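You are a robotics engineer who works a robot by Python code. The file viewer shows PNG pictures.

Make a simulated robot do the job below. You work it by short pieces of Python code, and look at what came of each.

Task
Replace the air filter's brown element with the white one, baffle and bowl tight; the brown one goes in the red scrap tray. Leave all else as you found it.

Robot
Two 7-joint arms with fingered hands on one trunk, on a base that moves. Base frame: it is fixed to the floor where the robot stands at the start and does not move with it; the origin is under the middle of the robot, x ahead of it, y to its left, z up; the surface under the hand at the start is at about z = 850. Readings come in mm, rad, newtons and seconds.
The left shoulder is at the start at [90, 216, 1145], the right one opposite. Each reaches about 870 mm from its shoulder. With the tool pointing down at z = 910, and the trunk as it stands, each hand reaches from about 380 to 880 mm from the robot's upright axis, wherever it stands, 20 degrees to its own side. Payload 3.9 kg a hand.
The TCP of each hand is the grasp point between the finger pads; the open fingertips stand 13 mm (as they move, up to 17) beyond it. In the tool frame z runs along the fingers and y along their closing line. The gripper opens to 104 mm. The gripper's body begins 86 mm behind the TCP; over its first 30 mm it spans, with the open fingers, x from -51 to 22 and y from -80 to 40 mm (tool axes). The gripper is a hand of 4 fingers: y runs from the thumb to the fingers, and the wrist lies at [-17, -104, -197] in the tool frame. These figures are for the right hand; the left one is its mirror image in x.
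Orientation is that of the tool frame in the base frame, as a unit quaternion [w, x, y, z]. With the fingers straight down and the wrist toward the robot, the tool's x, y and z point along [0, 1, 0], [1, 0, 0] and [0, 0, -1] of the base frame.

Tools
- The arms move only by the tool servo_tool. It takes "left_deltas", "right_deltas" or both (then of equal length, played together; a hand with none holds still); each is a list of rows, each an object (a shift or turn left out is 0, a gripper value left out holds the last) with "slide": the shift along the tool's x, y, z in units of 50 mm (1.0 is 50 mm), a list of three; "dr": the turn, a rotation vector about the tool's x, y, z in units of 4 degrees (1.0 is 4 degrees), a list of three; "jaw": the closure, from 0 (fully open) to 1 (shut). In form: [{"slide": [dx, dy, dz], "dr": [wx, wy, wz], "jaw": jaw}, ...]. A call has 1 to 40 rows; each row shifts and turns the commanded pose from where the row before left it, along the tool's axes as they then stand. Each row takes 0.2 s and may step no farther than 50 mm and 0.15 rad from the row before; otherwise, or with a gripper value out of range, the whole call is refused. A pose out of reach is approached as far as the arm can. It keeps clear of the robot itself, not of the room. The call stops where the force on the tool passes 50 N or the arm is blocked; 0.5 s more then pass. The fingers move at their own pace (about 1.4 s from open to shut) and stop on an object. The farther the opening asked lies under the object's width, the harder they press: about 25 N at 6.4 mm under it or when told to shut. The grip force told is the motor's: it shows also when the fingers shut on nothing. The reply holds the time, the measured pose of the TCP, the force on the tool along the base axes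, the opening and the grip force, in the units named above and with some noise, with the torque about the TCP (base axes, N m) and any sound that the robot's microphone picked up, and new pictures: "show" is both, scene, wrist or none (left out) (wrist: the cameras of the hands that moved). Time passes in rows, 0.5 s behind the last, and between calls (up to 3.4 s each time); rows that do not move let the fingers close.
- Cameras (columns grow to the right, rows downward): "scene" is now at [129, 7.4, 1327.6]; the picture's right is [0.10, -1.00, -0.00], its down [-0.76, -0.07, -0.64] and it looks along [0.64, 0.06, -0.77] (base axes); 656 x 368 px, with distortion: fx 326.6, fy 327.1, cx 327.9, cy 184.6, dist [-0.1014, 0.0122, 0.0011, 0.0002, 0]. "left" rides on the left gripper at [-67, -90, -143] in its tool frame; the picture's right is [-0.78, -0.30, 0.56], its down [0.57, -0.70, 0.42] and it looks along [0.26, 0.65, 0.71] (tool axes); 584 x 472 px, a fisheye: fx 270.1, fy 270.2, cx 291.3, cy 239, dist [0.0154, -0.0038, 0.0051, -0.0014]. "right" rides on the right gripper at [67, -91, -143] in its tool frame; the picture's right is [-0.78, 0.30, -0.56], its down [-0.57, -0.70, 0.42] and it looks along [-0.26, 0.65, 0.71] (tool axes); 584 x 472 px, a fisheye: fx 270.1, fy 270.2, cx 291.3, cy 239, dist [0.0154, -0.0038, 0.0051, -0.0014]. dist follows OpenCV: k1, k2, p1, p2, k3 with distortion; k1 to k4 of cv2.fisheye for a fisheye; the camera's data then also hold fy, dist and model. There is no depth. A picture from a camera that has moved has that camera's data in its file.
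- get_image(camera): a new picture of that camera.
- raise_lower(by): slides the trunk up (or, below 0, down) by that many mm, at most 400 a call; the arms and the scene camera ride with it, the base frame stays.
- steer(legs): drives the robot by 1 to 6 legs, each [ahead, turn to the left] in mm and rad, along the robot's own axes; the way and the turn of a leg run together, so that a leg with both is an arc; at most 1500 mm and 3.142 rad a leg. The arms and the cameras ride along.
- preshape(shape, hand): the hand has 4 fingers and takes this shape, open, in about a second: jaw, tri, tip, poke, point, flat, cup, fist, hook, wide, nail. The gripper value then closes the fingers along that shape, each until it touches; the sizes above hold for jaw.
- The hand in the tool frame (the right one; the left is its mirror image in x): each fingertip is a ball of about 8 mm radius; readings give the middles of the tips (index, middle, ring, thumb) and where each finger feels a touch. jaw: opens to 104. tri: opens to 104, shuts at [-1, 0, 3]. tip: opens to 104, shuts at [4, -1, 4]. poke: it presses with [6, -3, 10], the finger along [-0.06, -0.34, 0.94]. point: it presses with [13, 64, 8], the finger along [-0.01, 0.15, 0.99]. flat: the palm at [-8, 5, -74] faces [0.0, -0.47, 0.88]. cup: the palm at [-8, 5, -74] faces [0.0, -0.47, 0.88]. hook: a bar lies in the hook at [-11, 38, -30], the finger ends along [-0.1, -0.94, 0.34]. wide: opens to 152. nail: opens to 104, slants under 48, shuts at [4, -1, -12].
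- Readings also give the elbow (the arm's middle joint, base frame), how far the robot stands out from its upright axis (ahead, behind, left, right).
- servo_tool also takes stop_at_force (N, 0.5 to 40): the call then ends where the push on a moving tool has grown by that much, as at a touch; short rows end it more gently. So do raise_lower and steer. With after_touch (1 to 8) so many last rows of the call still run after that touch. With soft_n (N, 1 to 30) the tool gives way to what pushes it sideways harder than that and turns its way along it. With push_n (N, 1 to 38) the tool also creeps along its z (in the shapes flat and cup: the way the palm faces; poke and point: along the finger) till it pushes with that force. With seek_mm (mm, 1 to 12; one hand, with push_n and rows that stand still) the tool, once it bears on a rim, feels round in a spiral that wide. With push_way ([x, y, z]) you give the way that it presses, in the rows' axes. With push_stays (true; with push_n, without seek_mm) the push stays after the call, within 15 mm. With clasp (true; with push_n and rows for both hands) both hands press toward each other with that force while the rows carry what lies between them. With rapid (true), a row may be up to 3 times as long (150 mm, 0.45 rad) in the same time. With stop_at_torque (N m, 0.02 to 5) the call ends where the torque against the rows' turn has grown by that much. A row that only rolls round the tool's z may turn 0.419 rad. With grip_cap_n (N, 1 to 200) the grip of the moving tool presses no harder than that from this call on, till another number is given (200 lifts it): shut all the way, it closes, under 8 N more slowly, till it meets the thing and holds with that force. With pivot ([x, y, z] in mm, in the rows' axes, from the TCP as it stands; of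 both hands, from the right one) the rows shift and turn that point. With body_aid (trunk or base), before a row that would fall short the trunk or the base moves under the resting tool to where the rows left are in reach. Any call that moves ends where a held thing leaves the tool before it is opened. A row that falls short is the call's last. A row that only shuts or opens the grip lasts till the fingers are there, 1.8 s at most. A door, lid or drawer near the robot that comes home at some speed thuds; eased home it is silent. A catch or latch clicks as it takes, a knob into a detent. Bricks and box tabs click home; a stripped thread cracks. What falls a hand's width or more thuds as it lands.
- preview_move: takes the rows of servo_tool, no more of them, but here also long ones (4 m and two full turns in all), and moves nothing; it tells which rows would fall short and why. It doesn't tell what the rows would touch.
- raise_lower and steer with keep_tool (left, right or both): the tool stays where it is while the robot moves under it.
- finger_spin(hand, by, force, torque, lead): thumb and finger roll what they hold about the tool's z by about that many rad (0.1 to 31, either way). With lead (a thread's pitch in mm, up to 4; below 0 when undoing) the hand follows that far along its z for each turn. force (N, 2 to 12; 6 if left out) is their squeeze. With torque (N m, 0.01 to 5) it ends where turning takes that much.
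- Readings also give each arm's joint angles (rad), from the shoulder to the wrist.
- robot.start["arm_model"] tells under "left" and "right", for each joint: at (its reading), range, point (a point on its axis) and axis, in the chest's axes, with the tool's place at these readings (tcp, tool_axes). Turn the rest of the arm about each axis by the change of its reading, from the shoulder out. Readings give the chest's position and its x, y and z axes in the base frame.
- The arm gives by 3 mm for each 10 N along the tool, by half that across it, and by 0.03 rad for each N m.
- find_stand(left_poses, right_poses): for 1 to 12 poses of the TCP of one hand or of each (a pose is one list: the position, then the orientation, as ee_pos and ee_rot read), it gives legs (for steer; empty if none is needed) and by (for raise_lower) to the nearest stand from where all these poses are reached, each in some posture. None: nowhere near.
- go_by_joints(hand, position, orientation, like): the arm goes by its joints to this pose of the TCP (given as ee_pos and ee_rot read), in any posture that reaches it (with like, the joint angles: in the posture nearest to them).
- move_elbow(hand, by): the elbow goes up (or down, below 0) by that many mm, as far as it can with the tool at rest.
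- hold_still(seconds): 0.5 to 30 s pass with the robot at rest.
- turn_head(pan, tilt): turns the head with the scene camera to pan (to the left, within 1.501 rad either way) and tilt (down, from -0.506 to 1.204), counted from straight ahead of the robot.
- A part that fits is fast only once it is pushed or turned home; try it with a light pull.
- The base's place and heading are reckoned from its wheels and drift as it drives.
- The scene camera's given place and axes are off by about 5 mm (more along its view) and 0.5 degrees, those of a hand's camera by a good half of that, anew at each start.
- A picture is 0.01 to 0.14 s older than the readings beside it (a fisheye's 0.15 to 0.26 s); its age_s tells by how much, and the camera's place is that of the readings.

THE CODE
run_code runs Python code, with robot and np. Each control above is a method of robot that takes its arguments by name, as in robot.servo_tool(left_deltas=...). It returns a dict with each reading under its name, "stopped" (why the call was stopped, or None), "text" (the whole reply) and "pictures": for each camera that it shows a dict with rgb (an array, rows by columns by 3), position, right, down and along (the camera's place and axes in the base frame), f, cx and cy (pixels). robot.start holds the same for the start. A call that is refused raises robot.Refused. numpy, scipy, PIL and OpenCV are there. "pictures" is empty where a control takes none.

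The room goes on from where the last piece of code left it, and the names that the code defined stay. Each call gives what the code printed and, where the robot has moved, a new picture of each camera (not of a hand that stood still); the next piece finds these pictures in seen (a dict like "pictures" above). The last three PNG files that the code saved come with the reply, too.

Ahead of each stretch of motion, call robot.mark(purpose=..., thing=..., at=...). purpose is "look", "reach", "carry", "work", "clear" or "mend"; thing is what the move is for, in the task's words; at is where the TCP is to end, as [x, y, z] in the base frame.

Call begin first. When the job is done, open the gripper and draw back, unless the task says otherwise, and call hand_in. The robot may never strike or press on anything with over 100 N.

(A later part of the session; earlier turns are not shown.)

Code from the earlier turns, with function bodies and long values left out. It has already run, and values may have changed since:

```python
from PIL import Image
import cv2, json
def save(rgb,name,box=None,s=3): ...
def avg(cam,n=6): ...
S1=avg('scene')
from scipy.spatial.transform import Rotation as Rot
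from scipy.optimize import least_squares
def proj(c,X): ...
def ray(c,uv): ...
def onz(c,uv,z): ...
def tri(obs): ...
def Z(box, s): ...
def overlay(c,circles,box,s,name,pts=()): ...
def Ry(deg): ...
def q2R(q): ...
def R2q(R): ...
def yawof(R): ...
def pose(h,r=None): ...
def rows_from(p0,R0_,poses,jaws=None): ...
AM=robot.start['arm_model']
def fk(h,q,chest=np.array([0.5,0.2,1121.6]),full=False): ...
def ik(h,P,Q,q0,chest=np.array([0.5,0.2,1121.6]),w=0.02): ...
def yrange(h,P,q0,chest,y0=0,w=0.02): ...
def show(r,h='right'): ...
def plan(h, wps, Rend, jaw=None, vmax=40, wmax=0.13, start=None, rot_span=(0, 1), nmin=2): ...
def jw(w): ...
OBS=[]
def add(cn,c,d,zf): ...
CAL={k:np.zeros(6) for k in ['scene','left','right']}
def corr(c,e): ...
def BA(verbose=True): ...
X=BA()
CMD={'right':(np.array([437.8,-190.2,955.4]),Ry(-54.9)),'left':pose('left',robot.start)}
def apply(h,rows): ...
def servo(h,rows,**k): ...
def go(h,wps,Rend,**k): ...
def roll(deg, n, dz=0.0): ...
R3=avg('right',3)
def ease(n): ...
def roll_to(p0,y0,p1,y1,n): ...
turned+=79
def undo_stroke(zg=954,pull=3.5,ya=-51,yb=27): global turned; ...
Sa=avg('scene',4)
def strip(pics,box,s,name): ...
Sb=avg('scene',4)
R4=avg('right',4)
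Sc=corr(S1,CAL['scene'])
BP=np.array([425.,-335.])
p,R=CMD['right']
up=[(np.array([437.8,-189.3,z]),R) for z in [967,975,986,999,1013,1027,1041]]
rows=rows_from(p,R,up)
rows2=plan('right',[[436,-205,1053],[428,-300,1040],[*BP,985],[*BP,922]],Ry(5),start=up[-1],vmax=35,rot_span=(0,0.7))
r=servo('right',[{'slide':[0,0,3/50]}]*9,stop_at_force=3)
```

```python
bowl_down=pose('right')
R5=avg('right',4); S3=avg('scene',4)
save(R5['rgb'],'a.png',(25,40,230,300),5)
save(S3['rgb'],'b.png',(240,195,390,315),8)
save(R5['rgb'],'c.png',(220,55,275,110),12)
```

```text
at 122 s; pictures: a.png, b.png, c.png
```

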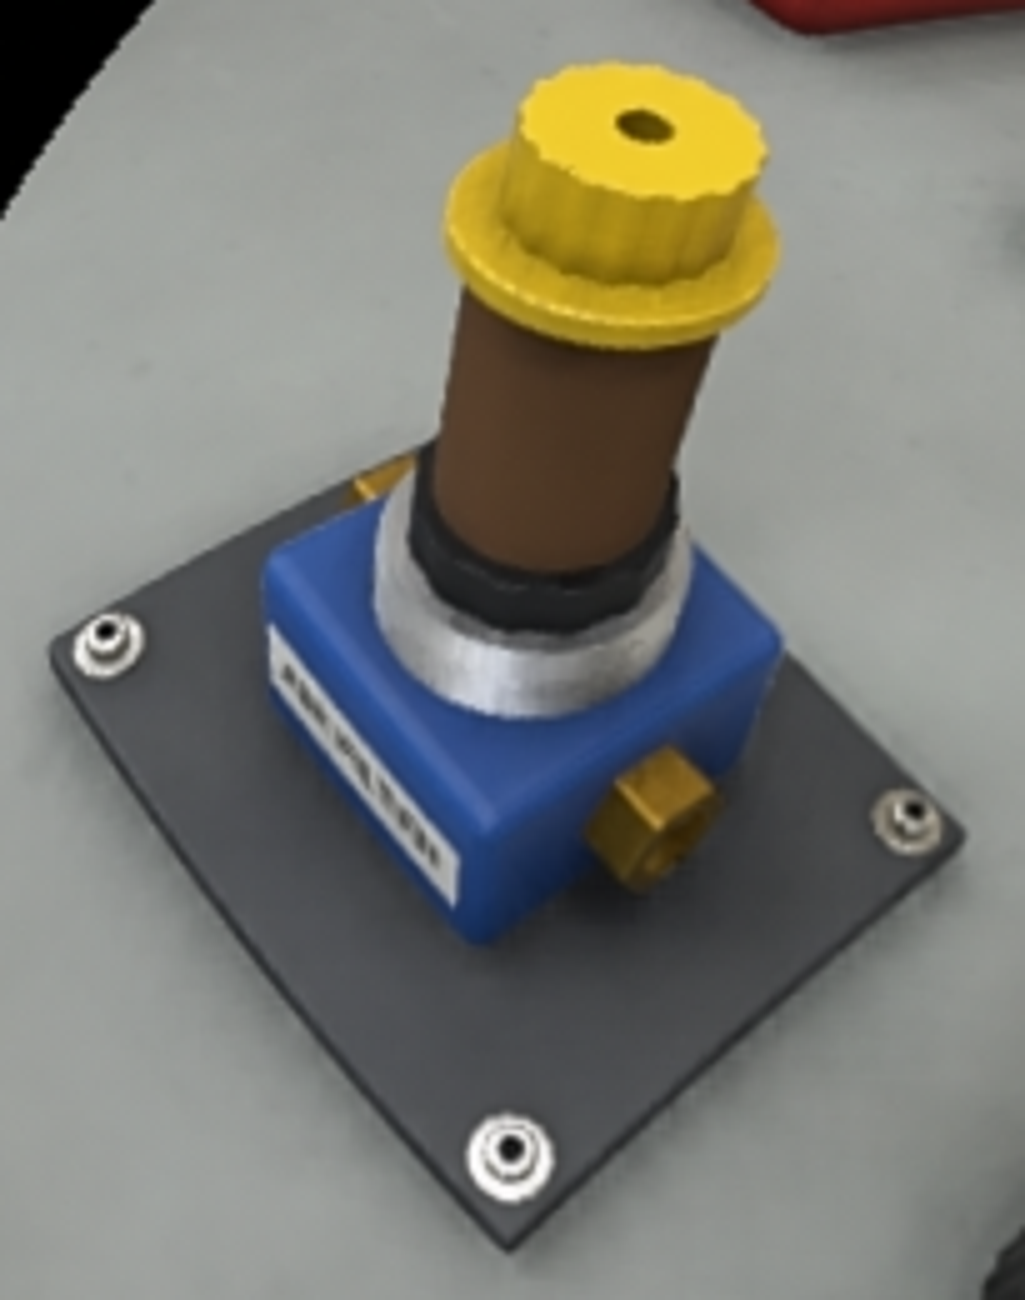

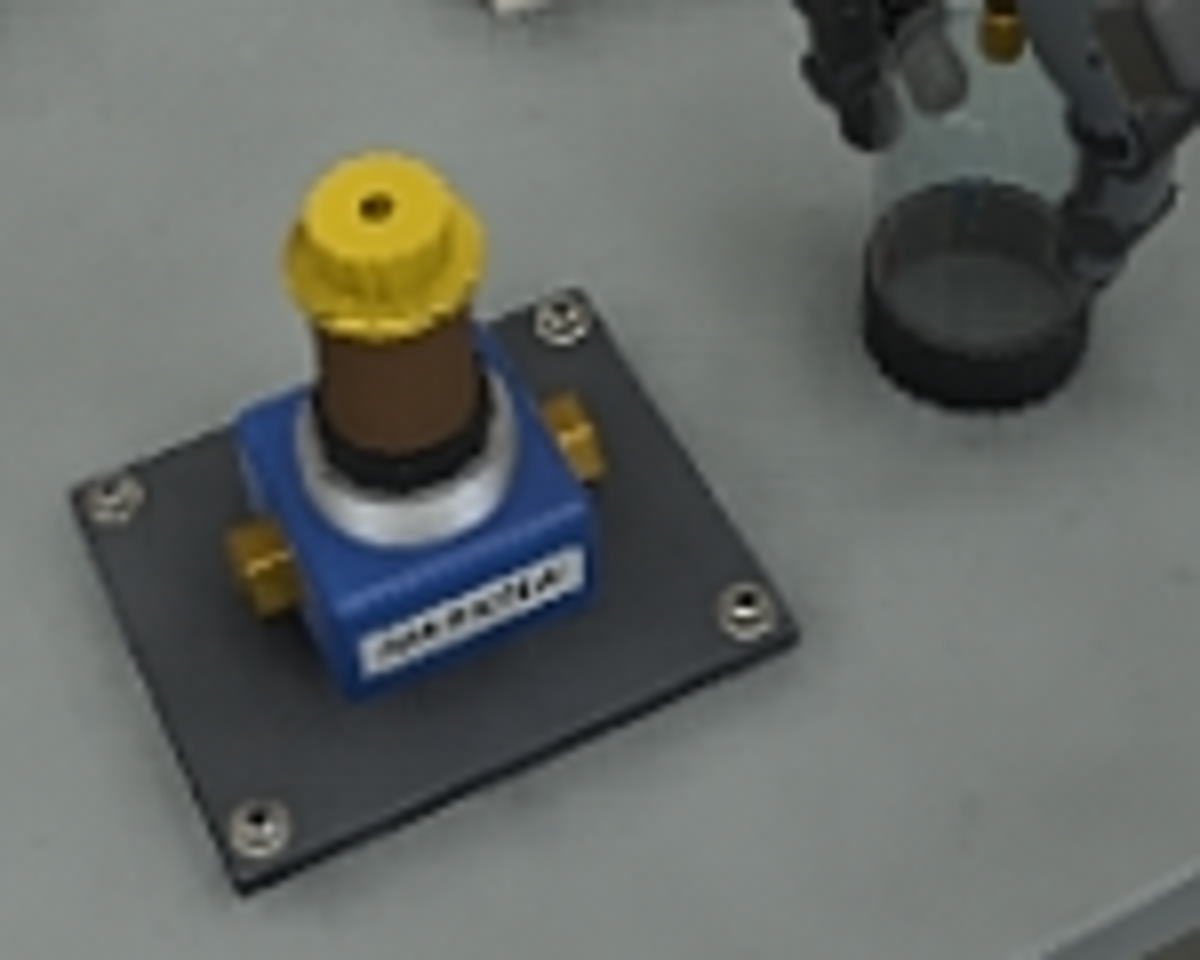

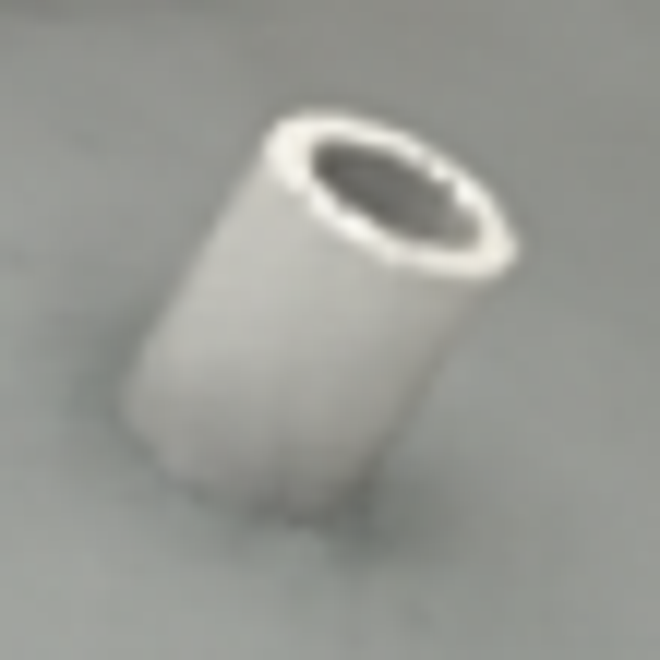

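```python
add('right',R5,dict(FL=(108,646),FR=(510,1158),BR=(907,823),hole=(645,126)),Z((25,40),5))
add('right',R5,dict(white=(393,192)),Z((220,55),12))
add('scene',S3,dict(FL=(259,828),FR=(747,611),BR=(562,320),BL=(113,499),hole=(376,206)),Z((240,195),8))
PS=np.array([.6,.6,.6,.002,.002,.002])
PC={}
def BA(verbose=True):
    names=sorted(set(o[2] for o in OBS)); X0=[]
    for n in names: X0.append(tri([(o[1],o[3]) for o in OBS if o[2]==n])[0])
    cams=['scene','left','right']; sig={'scene':np.array([3,3,5,.006,.006,.006]),'left':np.array([2,2,3,.004,.004,.004]),'right':np.array([2,2,3,.004,.004,.004])}
    pics=[];pc=[]
    for o in OBS:
        if not any(o[1] is p for p in pics): pics.append(o[1]); pc.append(o[0])
    pi=[[o[1] is p for p in pics].index(True) for o in OBS]; ps=PS
    N=len(names)*3
    def f(x):
        X=dict(zip(names,x[:N].reshape(-1,3))); E=dict(zip(cams,x[N:N+18].reshape(3,6))); PE=x[N+18:].reshape(-1,6)
        cc={}; res=[]
        for o,i in zip(OBS,pi):
            if i not in cc: cc[i]=corr(o[1],E[o[0]]*sig[o[0]]+PE[i]*ps)
            res.append((proj(cc[i],X[o[2]])[0]-o[3])/0.35)
        return np.r_[np.concatenate(res),x[N:]]
    s=least_squares(f,np.r_[np.ravel(X0),np.zeros(18+6*len(pics))])
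    cov=np.linalg.inv(s.jac.T@s.jac); sd=np.sqrt(np.diag(cov))
    X=dict(zip(names,s.x[:N].reshape(-1,3)))
    for i,c in enumerate(cams): CAL[c]=s.x[N+6*i:N+6*i+6]*sig[c]
    PE=s.x[N+18:].reshape(-1,6)
    for i,p in enumerate(pics): PC[id(p)]=corr(p,CAL[pc[i]]+PE[i]*ps)
    if verbose:
        for i,n in enumerate(names): print(n,X[n],sd[3*i:3*i+3])
        for c in cams: print(c,CAL[c][:3],np.degrees(CAL[c][3:]))
        print('rms px',np.sqrt(np.mean(s.fun[:2*len(OBS)]**2))*0.35)
        print('plate centre',(X['FL']+X['FR']+X['BL']+X['BR'])/4)
    return X
X=BA()
h=X['hole']
C=[(h[0],h[1],h[2],14),(h[0],h[1],h[2]-14,14),(h[0],h[1],h[2]-15,19.5),(h[0],h[1],h[2]-18,19.5),(h[0],h[1],h[2]-58,15),(h[0],h[1],h[2]-66,22),(h[0],h[1],h[2]-76,22)]
overlay(PC[id(R5)],C,(25,40,230,300),5,'a.png')
w=X['white']
overlay(PC[id(R5)],[(*w,15),(*w,10),(w[0],w[1],w[2]-40,15)],(220,55,275,110),12,'b.png')
```

```text
BL [ 489.62 -137.18  859.49] [0.67 0.63 2.1 ]
BR [ 477.61 -248.92  858.48] [0.67 0.64 2.07]
FL [ 398.56 -127.29  858.46] [0.61 0.62 1.97]
FR [ 386.22 -238.71  858.59] [0.63 0.6  2.02]
drain [ 438.1  -187.78  998.58] [0.57 0.58 1.81]
hole [ 438.13 -187.86  970.63] [0.55 0.53 1.79]
white [ 676.25 -159.17  889.82] [1.26 0.82 2.31]
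scene [ 1.79 -0.38  0.1 ] [ 0.21 -0.31  0.05]
left [-0.65 -0.89  4.21] [-0.11 -0.16  0.06]
right [-0.01 -1.68  0.11] [-0.24  0.32 -0.06]
rms px 0.21171433022347827
plate centre [ 438.   -188.02  858.76]
at 122 s; pictures: a.png, b.png
```

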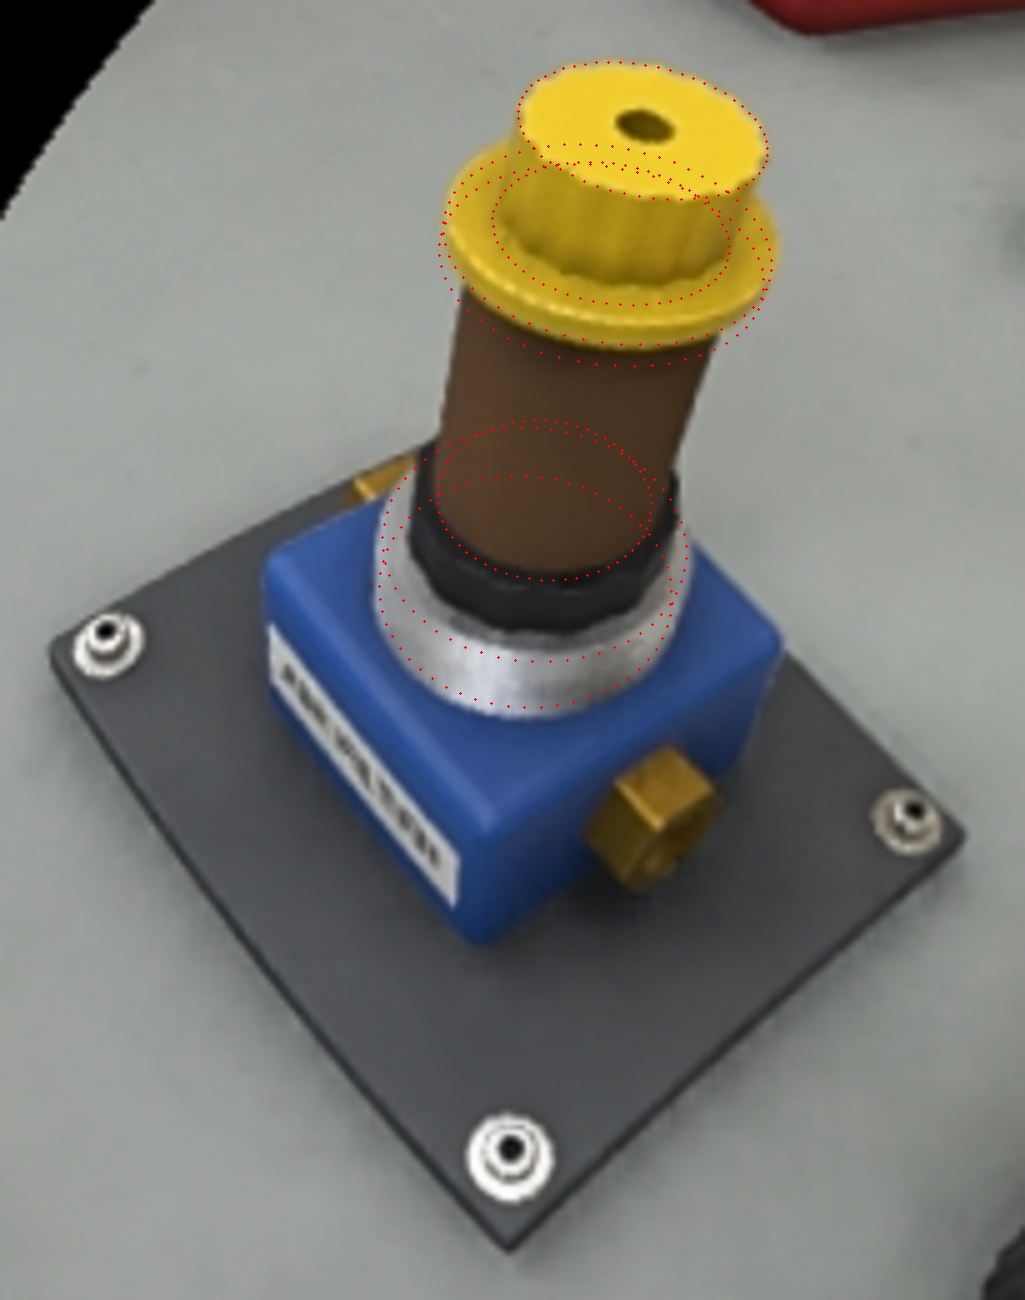

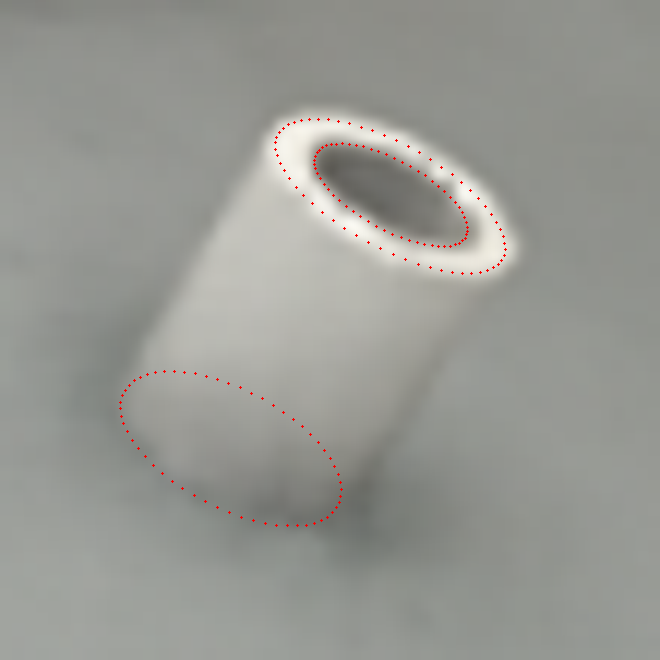

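```python
AX=np.array([438.2,-188.6])
robot.mark(purpose="clear", thing="bowl, left on the bench", at=[427,-335,985])
CMD['right']=(np.array([426.0,-335.0,907.5]),Ry(5))
r=servo('right',[{'jaw':jw(72)}])
YB=-10
def tcp_for(c,yaw,off): # TCP so that the tool point off (x, y) lies over c
    d=Ry(yaw)@np.array([off[0],off[1],0]); return np.array([c[0]-d[0],c[1]-d[1]])
tb=tcp_for(AX,YB,(4,-1))
robot.mark(purpose="reach", thing="baffle", at=[*tb,971])
rows=go('right',[[426,-335,965],[428,-310,1005],[434,-230,1020],[*tb,1008]],Ry(YB),vmax=35,rot_span=(0.3,1))
r=servo('right',rows)
r=show(robot.preshape(shape='tip',hand='right'))
r=servo('right',go('right',[[*tb,990]],Ry(YB),jaw=jw(40),nmin=4))
print(r['right_fingertips'])
R6=avg('right',3)
```

```text
t=123.9 right p=[ 426.2 -335.7  907.2] yaw=4.8 z=[-0.003, 0.003, -1.0] F=[0.0, 1.0, -0.7] M=[0.01, -0.01, 0.0] w=73.6 g=0.0 stop=None
    left_mean force: [-0.12, -0.02, -0.07]
    right_mean force: [-0.01, -0.09, 0.49]
    right joints allow a turn about the tool's z of: [5.934, 0.0]
    cmd [ 426.  -335.   907.5] 5.0
t=126.2 right p=[ 439.3 -192.  1006.1] yaw=-10.1 z=[0.001, -0.002, -1.0] F=[-0.6, -0.3, 0.2] M=[0.03, 0.02, 0.02] w=73.2 g=0.1 stop=None
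    right joints allow a turn about the tool's z of: [1.047, -0.698]
    cmd [ 438.49 -192.71 1008.  ] -10.0
t=127.1 right p=[ 438.9 -192.5 1007.4] yaw=-10.1 z=[0.003, -0.0, -1.0] F=[0.2, 0.8, 0.0] M=[-0.02, 0.03, 0.04] w=94.9 g=0.0 stop=None
t=128.5 right p=[ 436.9 -192.1  990.3] yaw=-10.1 z=[0.003, -0.0, -1.0] F=[0.7, 0.2, -0.3] M=[-0.01, -0.03, 0.03] w=42.7 g=2.9 stop=None
    right joints allow a turn about the tool's z of: [1.047, -0.698]
    cmd [ 438.49 -192.71  990.  ] -10.0
[[9.5, 25.1, 3.5], [-11.1, -2.5, -46.1], [-30.0, -7.1, -55.1], [-0.2, -31.7, 3.3]]
at 128 s; pictures: scene, right
```

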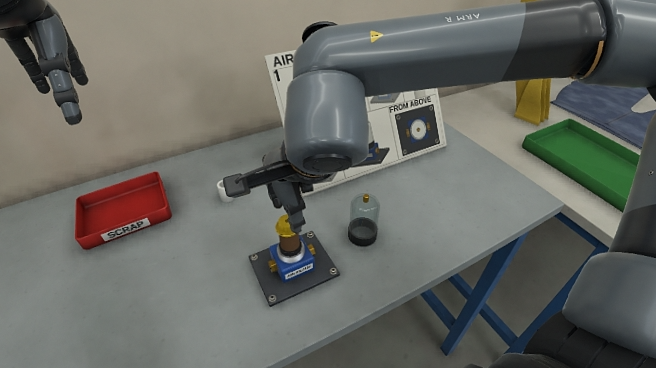

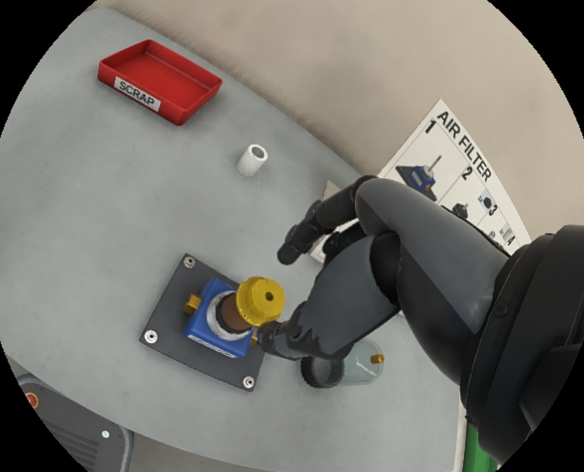

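```python
def tipsW(h,r):
    p,R=pose(h,r); return [p+R@np.array(t) for t in r[h+'_fingertips']]
def ball_overlay(c,a,box,s,centres,rad=8):
    for X_ in centres:
        d=X_-c['position']; d/=np.linalg.norm(d); u=np.cross(d,[0,0,1.]); u/=np.linalg.norm(u); v=np.cross(d,u)
        t=np.linspace(0,2*np.pi,40); uv=proj(c,X_+rad*(np.outer(np.cos(t),u)+np.outer(np.sin(t),v))); q=((uv-np.array(box[:2])+0.5)*s-0.5)
        for p in q: cv2.circle(a,(int(round(p[0])),int(round(p[1]))),1,(0,255,255),-1)
    return a
c=corr(R6,CAL['right']); box=(135,215,335,400); h=X['hole']
a=overlay(c,[(*h,14),(h[0],h[1],h[2]-12,19.5)],box,6,None,pts=[X[k] for k in ['FL','BL','BR','FR','hole']])
T=tipsW('right',r); Image.fromarray(ball_overlay(c,a,box,6,[T[0],T[3]])).save('a.png')
print(T[0],T[3],(T[0]+T[3])/2)
```

```text
[ 463.29 -187.17  986.87] [ 405.67 -186.72  986.91] [ 434.48 -186.94  986.89]
at 128 s; pictures: a.png
```

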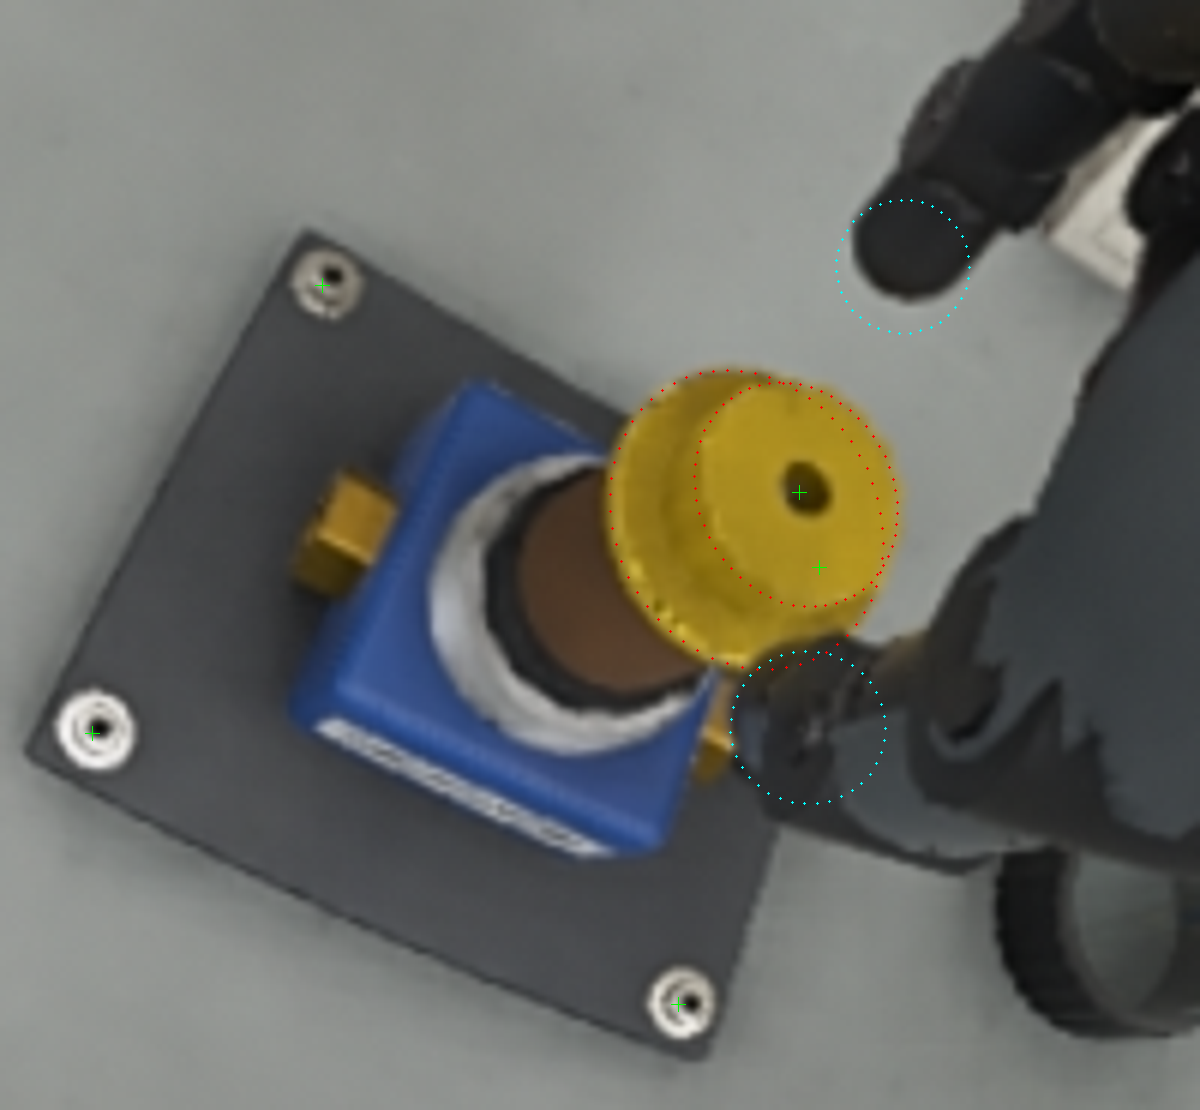

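```python
tb=tcp_for(AX,YB,(4.4,-2.4))
rows=go('right',[[*tb,971]],Ry(YB),nmin=4)+[{'jaw':1.0},{},{},{}]
r=servo('right',rows)
print(r['right_fingertips'])
R7=avg('right',3); S4=avg('scene',3)
save(R7['rgb'],'a.png',(200,220,360,380),6)
```

```text
t=131.7 right p=[ 438.  -193.4  970.7] yaw=-10.0 z=[0.007, 0.001, -1.0] F=[0.7, 0.9, -1.0] M=[0.0, -0.16, -0.02] w=19.3 g=25.6 stop=None
    left_mean force: [0.14, -0.04, 0.16]
    right_mean force: [0.22, 0.67, 0.08]
    right_touch: [[6.7, 15.2, 7.1], -, -, [-0.2, -14.0, 2.4]]
    right joints allow a turn about the tool's z of: [1.047, -0.698]
    cmd [ 439.8  -193.35  971.  ] -10.0
[[8.0, 16.9, 4.4], [-11.1, -3.2, -56.6], [-30.3, -6.2, -62.6], [-2.4, -19.4, 2.6]]
at 132 s; pictures: scene, right, a.png
```

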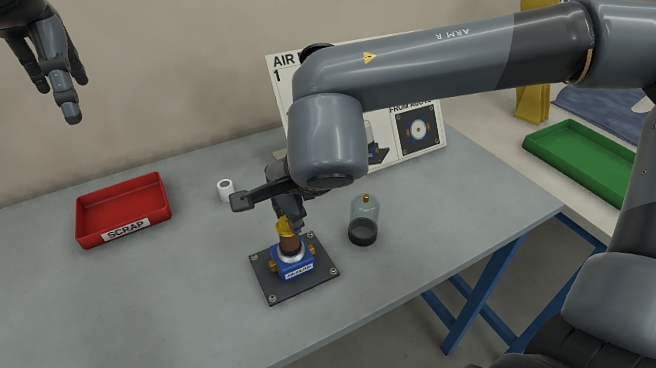

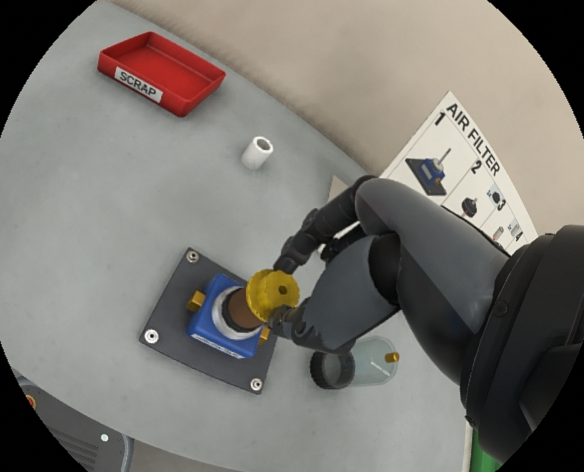

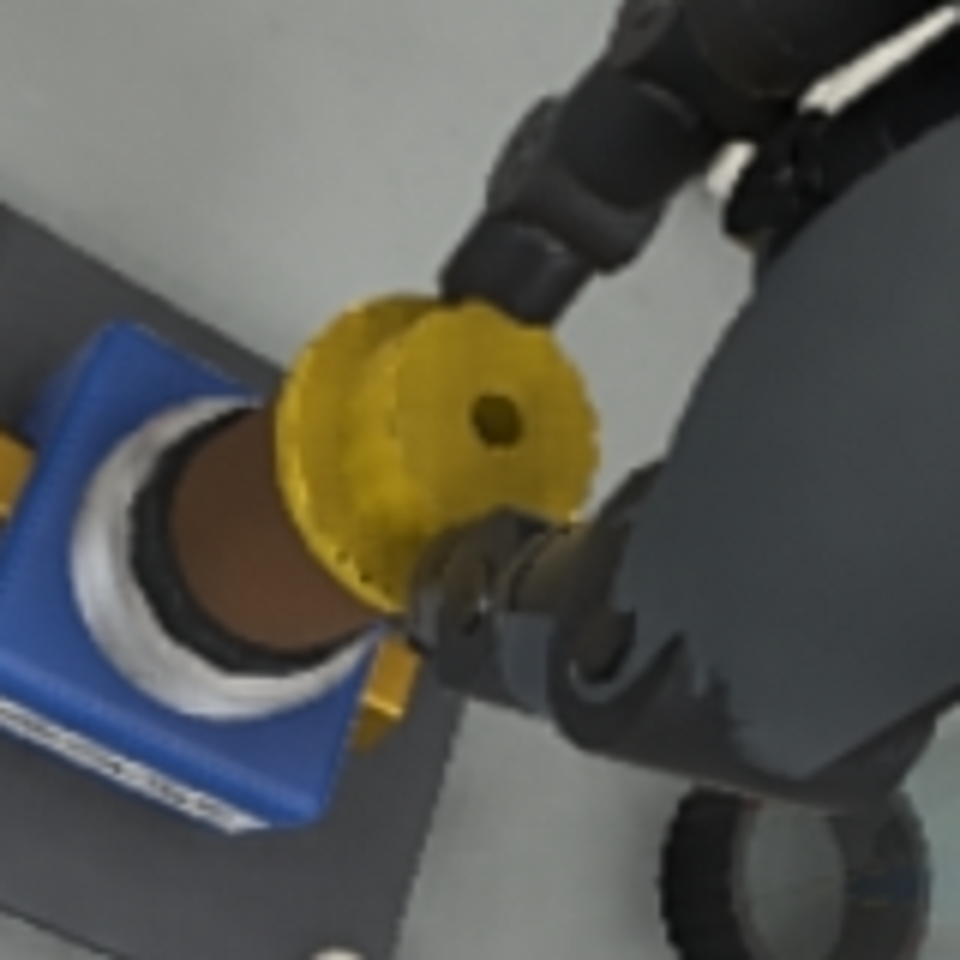

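```python
robot.mark(purpose="work", thing="baffle: unscrew", at=[*tb,972])
OFF=np.array([3.5,-1.0,0])
def roll_about(h,deg,n,off,dz=0.0):
    p,R=CMD[h]; c=p+R@off; ps=[]
    for a in np.cumsum(ease(n)):
        Q=Rot.from_euler('z',deg*a,degrees=True).as_matrix()@R
        ps.append((c-Q@off+np.array([0,0,dz*a]),Q))
    return rows_from(p,R,ps)
r=servo('right',roll_about('right',8,2,OFF,0.8)); print(r['right_fingertips'])
r=servo('right',roll_about('right',10,2,OFF)); print(r['right_fingertips'])
R8=avg('right',3)
strip([R7,R8],(230,250,330,340),7,'a.png')
```

```text
t=132.4 right p=[ 439.2 -195.2  970.1] yaw=-2.4 z=[0.009, 0.003, -1.0] F=[-1.2, -0.1, -2.7] M=[-0.02, -0.06, -0.05] w=19.4 g=25.8 stop=None
    right_touch: [[7.8, 15.4, 8.0], -, -, [1.3, -14.0, 2.0]]
    right joints allow a turn about the tool's z of: [1.222, -0.524]
    cmd [ 440.3  -193.26  971.8 ] -2.0
[[8.0, 16.9, 4.4], [-11.1, -2.0, -57.5], [-30.2, -5.0, -64.2], [-1.2, -19.4, 1.6]]
t=133.3 right p=[ 440.2 -194.1  971.4] yaw=8.0 z=[-0.001, -0.002, -1.0] F=[-1.0, -1.3, -4.9] M=[-0.02, -0.1, -0.04] w=19.3 g=24.7 stop=None
    right_touch: [[7.1, 14.7, 7.9], -, -, [0.6, -13.4, 1.8]]
    right joints allow a turn about the tool's z of: [1.396, -0.349]
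    cmd [ 440.9  -193.06  971.8 ] 8.0
[[8.0, 16.9, 4.4], [-11.1, -2.0, -57.5], [-30.2, -5.0, -64.2], [-1.2, -19.4, 1.6]]
at 133 s; pictures: scene, right, a.png
```

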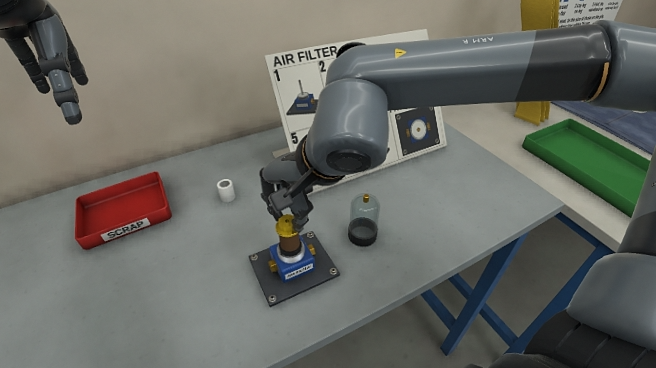

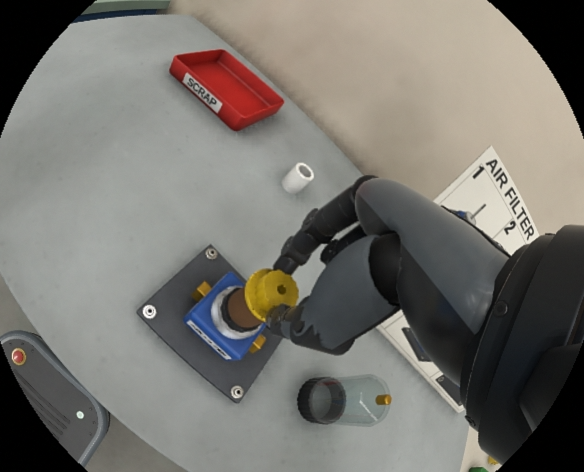

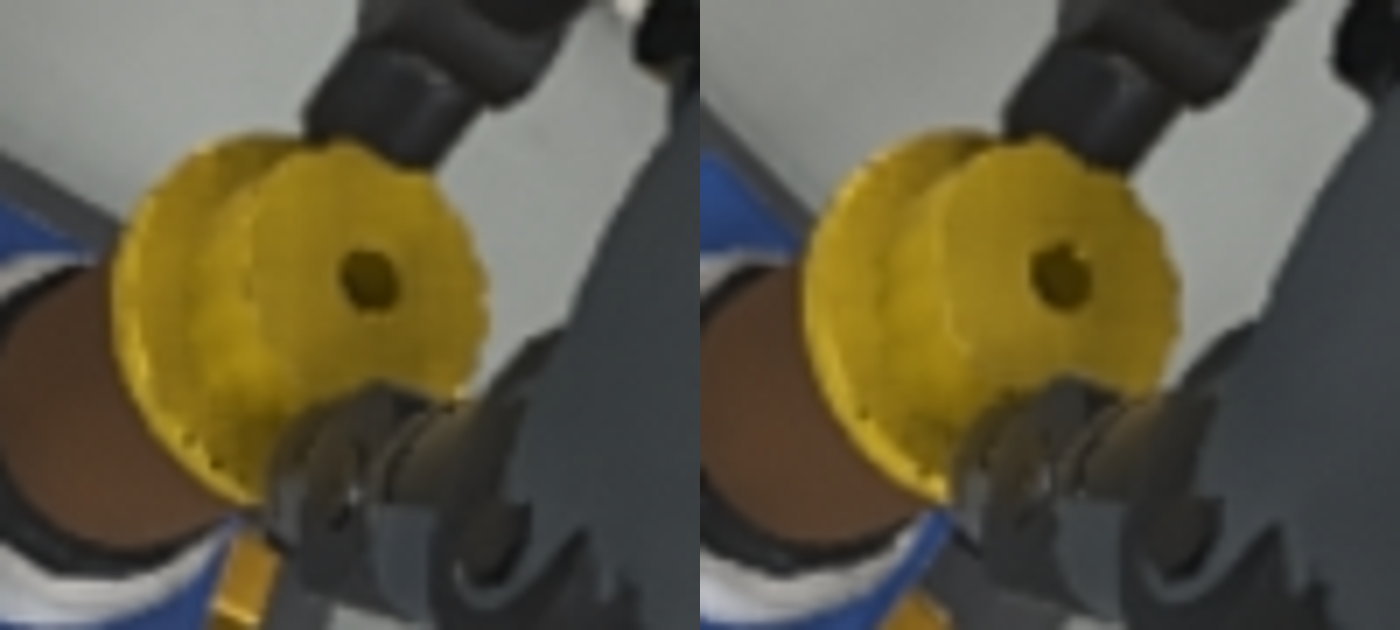

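```python
r=show(robot.finger_spin(hand='right',by=-12.6,force=6,lead=-1.0))
print(r['right_fingertips'])
R9=avg('right',3); S5=avg('scene',3)
strip([R8,R9],(215,250,330,350),6,'a.png')
strip([S3,S5],(265,200,315,270),10,'b.png')
```

```text
t=195.3 right p=[ 438.2 -188.1  971.5] yaw=8.0 z=[0.018, 0.006, -1.0] F=[0.6, -0.4, -0.2] M=[-0.03, 0.01, 0.01] w=31.3 g=0.1 stop=None
    left_mean force: [-0.19, -0.12, -0.04]
    right_mean force: [0.02, 0.39, -0.16]
    fingers rolled: -6.283
    strokes: 6
[[9.0, 22.6, 2.9], [-11.5, -3.6, -45.8], [-29.5, -7.3, -54.2], [-0.8, -25.2, 3.3]]
at 195 s; pictures: scene, right, a.png, b.png
```

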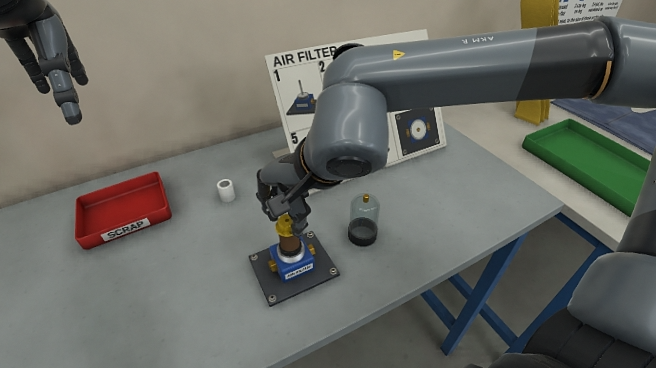

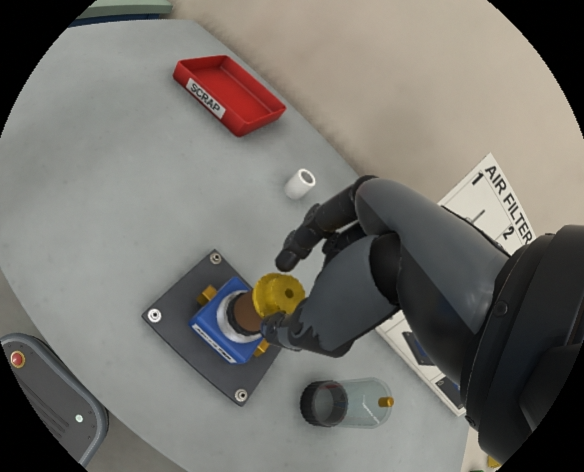

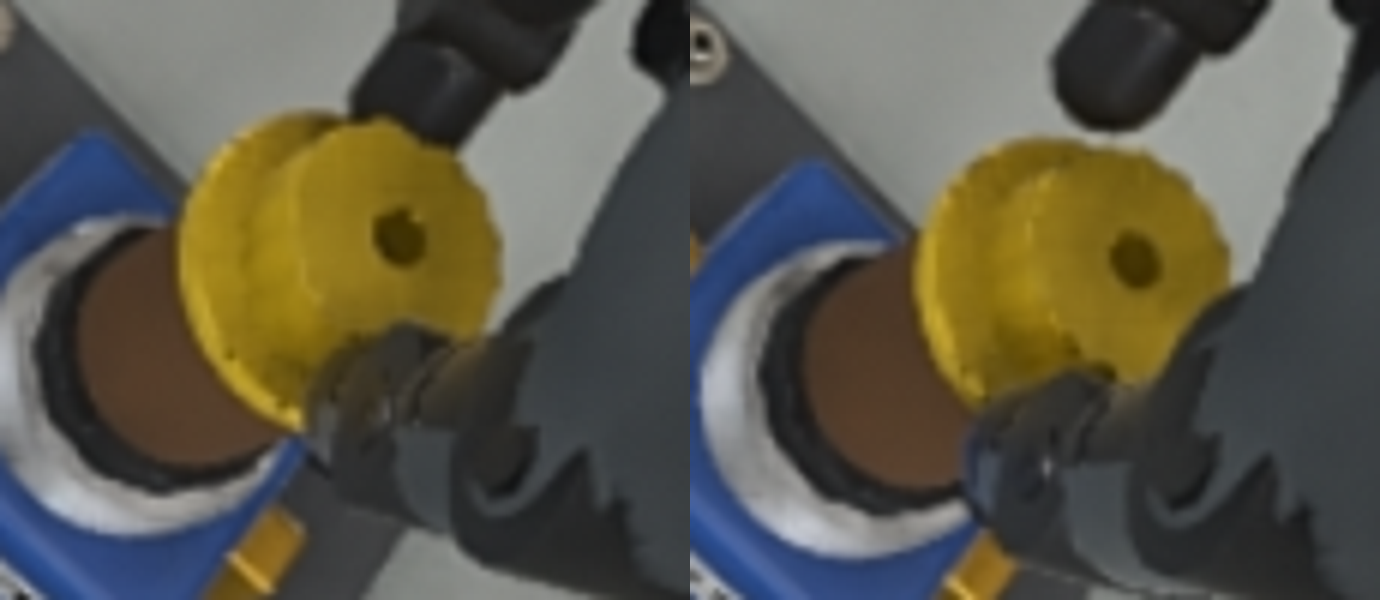

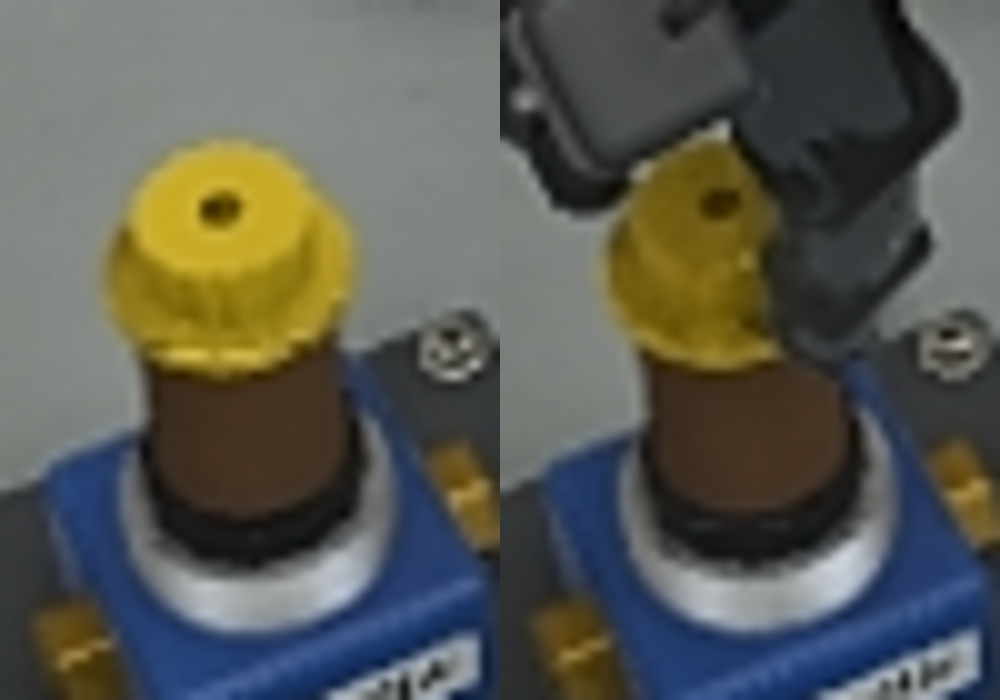

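```python
print(r['text'])
def sweep(h,P,ch,q0,yaws,verbose=False):
    rg=np.array(AM[h]['range']); mid=rg.mean(1); half=(rg[:,1]-rg[:,0])/2
    q=np.array(q0,float); out=[]
    for a in yaws:
        Q=Ry(a); qp=q.copy()
        def f(x):
            p,R=fk(h,x,ch); m=np.maximum(0,np.abs(x-mid)-(half-0.35))
            return np.r_[(p-P)/10,10*Rot.from_matrix(R@Q.T).as_rotvec(),0.05*(x-qp),0.4*m]
        s=least_squares(f,np.clip(q,rg[:,0]+.011,rg[:,1]-.011),bounds=(rg[:,0]+.01,rg[:,1]-.01)); q=s.x
        marg=(half-np.abs(q-mid)); out.append((a,q,marg.min(),marg.argmin()+1,np.linalg.norm(s.fun[:6])))
        if verbose: print(a,q,round(marg.min(),2),marg.argmin()+1,round(np.linalg.norm(s.fun[:6]),3),fk(h,q,ch,True)[2][3].round())
    return out
for dz in [150,250,330]:
    print('dz',dz); sweep('right',np.array([438,-188,968]),np.array([0,0,1121.6+dz]),r['right_joint angles'],[8,8,25,0,-20,-40,-60,-80,-100,-120,-140,-160],True)
```

```text
time: 195.3
left_ee_pos: [578.8, 11.1, 1182.9]
left_ee_rot: [0.0, 0.707, 0.707, 0.0]
left_wrist_force: [-1.3, -0.3, 0.0]
left_mean force: [-0.19, -0.12, -0.04]
left_moment: [0.02, 0.01, 0.04]
left_gripper_width: 103.7
left_grasp_force: 0.1
left_shape: jaw
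left_fingertips: [[-12.5, 58.9, 2.5], [10.9, 59.9, 4.0], [34.4, 59.7, -0.5], [0.0, -59.3, 1.2]]
left_joint angles: [1.723, 0.798, -0.873, 1.405, -1.92, 1.726, -2.253]
left_elbow: [349.8, 312.9, 1232.0]
right_ee_pos: [438.2, -188.1, 971.5]
right_ee_rot: [0.005, 0.656, 0.754, 0.008]
right_wrist_force: [0.6, -0.4, -0.2]
right_mean force: [0.02, 0.39, -0.16]
right_moment: [-0.03, 0.01, 0.01]
right_gripper_width: 31.3
right_grasp_force: 0.1
right_shape: tip
right_fingertips: [[9.0, 22.6, 2.9], [-11.5, -3.6, -45.8], [-29.5, -7.3, -54.2], [-0.8, -25.2, 3.3]]
right_joint angles: [-0.635, 2.068, 0.794, 2.253, -1.655, 0.878, -2.255]
right_elbow: [119.0, -471.9, 1252.0]
trunk travel left (down, up): [-572.0, 368.0]
robot x, y, heading: [0.2, 0.3, 0.003]
stands out: [655.0, 235.0, 389.0, 554.0]
chest position: [-0.2, 0.2, 1119.7]
chest axes: [[1.0, 0.0, -0.0002], [0.0, 1.0, 0.0001], [0.0002, -0.0001, 1.0]]
head pan, tilt: [-0.599, 0.719]
fingers rolled: -6.283
strokes: 6
dz 150
8 [-1.01  2.48  0.74  2.2  -2.26  0.59 -1.57] 0.09 2 0.005 [ 218. -413. 1422.]
8 [-1.    2.48  0.73  2.2  -2.26  0.59 -1.56] 0.08 2 0.004 [ 218. -412. 1423.]
25 [-0.97  2.44  0.63  2.13 -2.1   0.31 -2.03] 0.13 2 0.003 [ 206. -422. 1422.]
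0 [-1.03  2.52  0.77  2.21 -2.26  0.71 -1.42] 0.05 2 0.005 [ 226. -404. 1423.]
-20 [-1.14  2.56  0.92  2.18 -2.17  0.97 -1.18] 0.01 2 0.304 [ 242. -399. 1409.]
-40 [-1.14  2.56  0.93  2.14 -2.03  1.03 -0.99] 0.01 2 1.619 [ 242. -399. 1410.]
-60 [-1.14  2.56  0.94  2.1  -1.87  1.07 -0.81] 0.01 2 2.804 [ 242. -399. 1410.]
-80 [-1.14  2.56  0.92  2.04 -1.69  1.1  -0.62] 0.01 2 3.804 [ 242. -399. 1409.]
-100 [-1.14  2.56  0.9   1.98 -1.5   1.11 -0.43] 0.01 2 4.567 [ 242. -399. 1409.]
-120 [-1.14  2.56  0.86  1.92 -1.3   1.11 -0.24] 0.01 2 5.051 [ 241. -400. 1408.]
-140 [-1.14  2.56  0.82  1.87 -1.09  1.09 -0.05] 0.01 2 5.224 [ 241. -401. 1407.]
-160 [-1.14  2.56  0.76  1.83 -0.89  1.05  0.14] 0.01 2 5.073 [ 241. -402. 1406.]
dz 250
8 [-1.14  2.56  0.63  2.15 -2.78  0.37 -1.11] 0.01 2 4.639 [ 240. -405. 1503.]
8 [-1.14  2.56  0.63  2.15 -2.78  0.37 -1.11] 0.01 2 4.639 [ 240. -405. 1503.]
25 [-1.14  2.56  0.62  2.13 -2.85  0.27 -1.29] 0.01 2 4.225 [ 240. -405. 1503.]
0 [-1.14  2.56  0.63  2.14 -2.68  0.41 -1.08] 0.01 2 4.911 [ 240. -405. 1503.]
-20 [-1.14  2.56  0.65  2.13 -2.45  0.49 -0.99] 0.01 1 5.702 [ 240. -405. 1504.]
-40 [-1.14  2.56  0.66  2.1  -2.23  0.55 -0.88] 0.01 1 6.564 [ 240. -404. 1504.]
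-60 [-1.14  2.56  0.65  2.07 -2.01  0.6  -0.75] 0.01 2 7.401 [ 240. -404. 1504.]
-80 [-1.14  2.56  0.64  2.03 -1.78  0.62 -0.62] 0.01 2 8.135 [ 240. -405. 1503.]
-100 [-1.14  2.56  0.62  2.   -1.55  0.64 -0.47] 0.01 2 8.705 [ 240. -405. 1503.]
-120 [-1.14  2.56  0.58  1.97 -1.31  0.63 -0.33] 0.01 2 9.061 [ 239. -406. 1502.]
-140 [-1.14  2.56  0.54  1.95 -1.06  0.61 -0.2 ] 0.01 2 9.172 [ 239. -407. 1502.]
-160 [-1.14  2.56  0.48  1.95 -0.79  0.57 -0.07] 0.01 2 9.023 [ 238. -408. 1501.]
dz 330
8 [-1.14  2.56  0.55  2.14 -2.85  0.3  -1.06] 0.01 2 11.434 [ 239. -407. 1582.]
8 [-1.14  2.56  0.55  2.14 -2.85  0.3  -1.06] 0.01 1 11.434 [ 239. -407. 1582.]
25 [-1.14  2.56  0.56  2.12 -2.85  0.23 -1.3 ] 0.01 2 11.255 [ 239. -406. 1582.]
0 [-1.14  2.56  0.55  2.15 -2.85  0.33 -0.95] 0.01 2 11.574 [ 239. -407. 1582.]
-20 [-1.14  2.56  0.55  2.13 -2.64  0.37 -0.85] 0.01 1 12.046 [ 239. -407. 1582.]
-40 [-1.14  2.56  0.54  2.09 -2.35  0.4  -0.79] 0.01 1 12.58 [ 239. -407. 1582.]
-60 [-1.14  2.56  0.53  2.05 -2.08  0.42 -0.72] 0.01 1 13.116 [ 239. -407. 1581.]
-80 [-1.14  2.56  0.5   2.02 -1.81  0.42 -0.64] 0.01 1 13.598 [ 238. -408. 1581.]
-100 [-1.14  2.56  0.46  2.   -1.52  0.42 -0.55] 0.01 1 13.974 [ 238. -409. 1580.]
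-120 [-1.14  2.56  0.41  1.98 -1.22  0.41 -0.48] 0.01 1 14.199 [ 237. -410. 1580.]
-140 [-1.14  2.56  0.36  1.99 -0.9   0.37 -0.42] 0.01 1 14.24 [ 236. -411. 1579.]
-160 [-1.14  2.56  0.29  2.03 -0.51  0.32 -0.43] 0.01 2 14.076 [ 235. -412. 1578.]
at 195 s; pictures: none, as the robot has not moved
```

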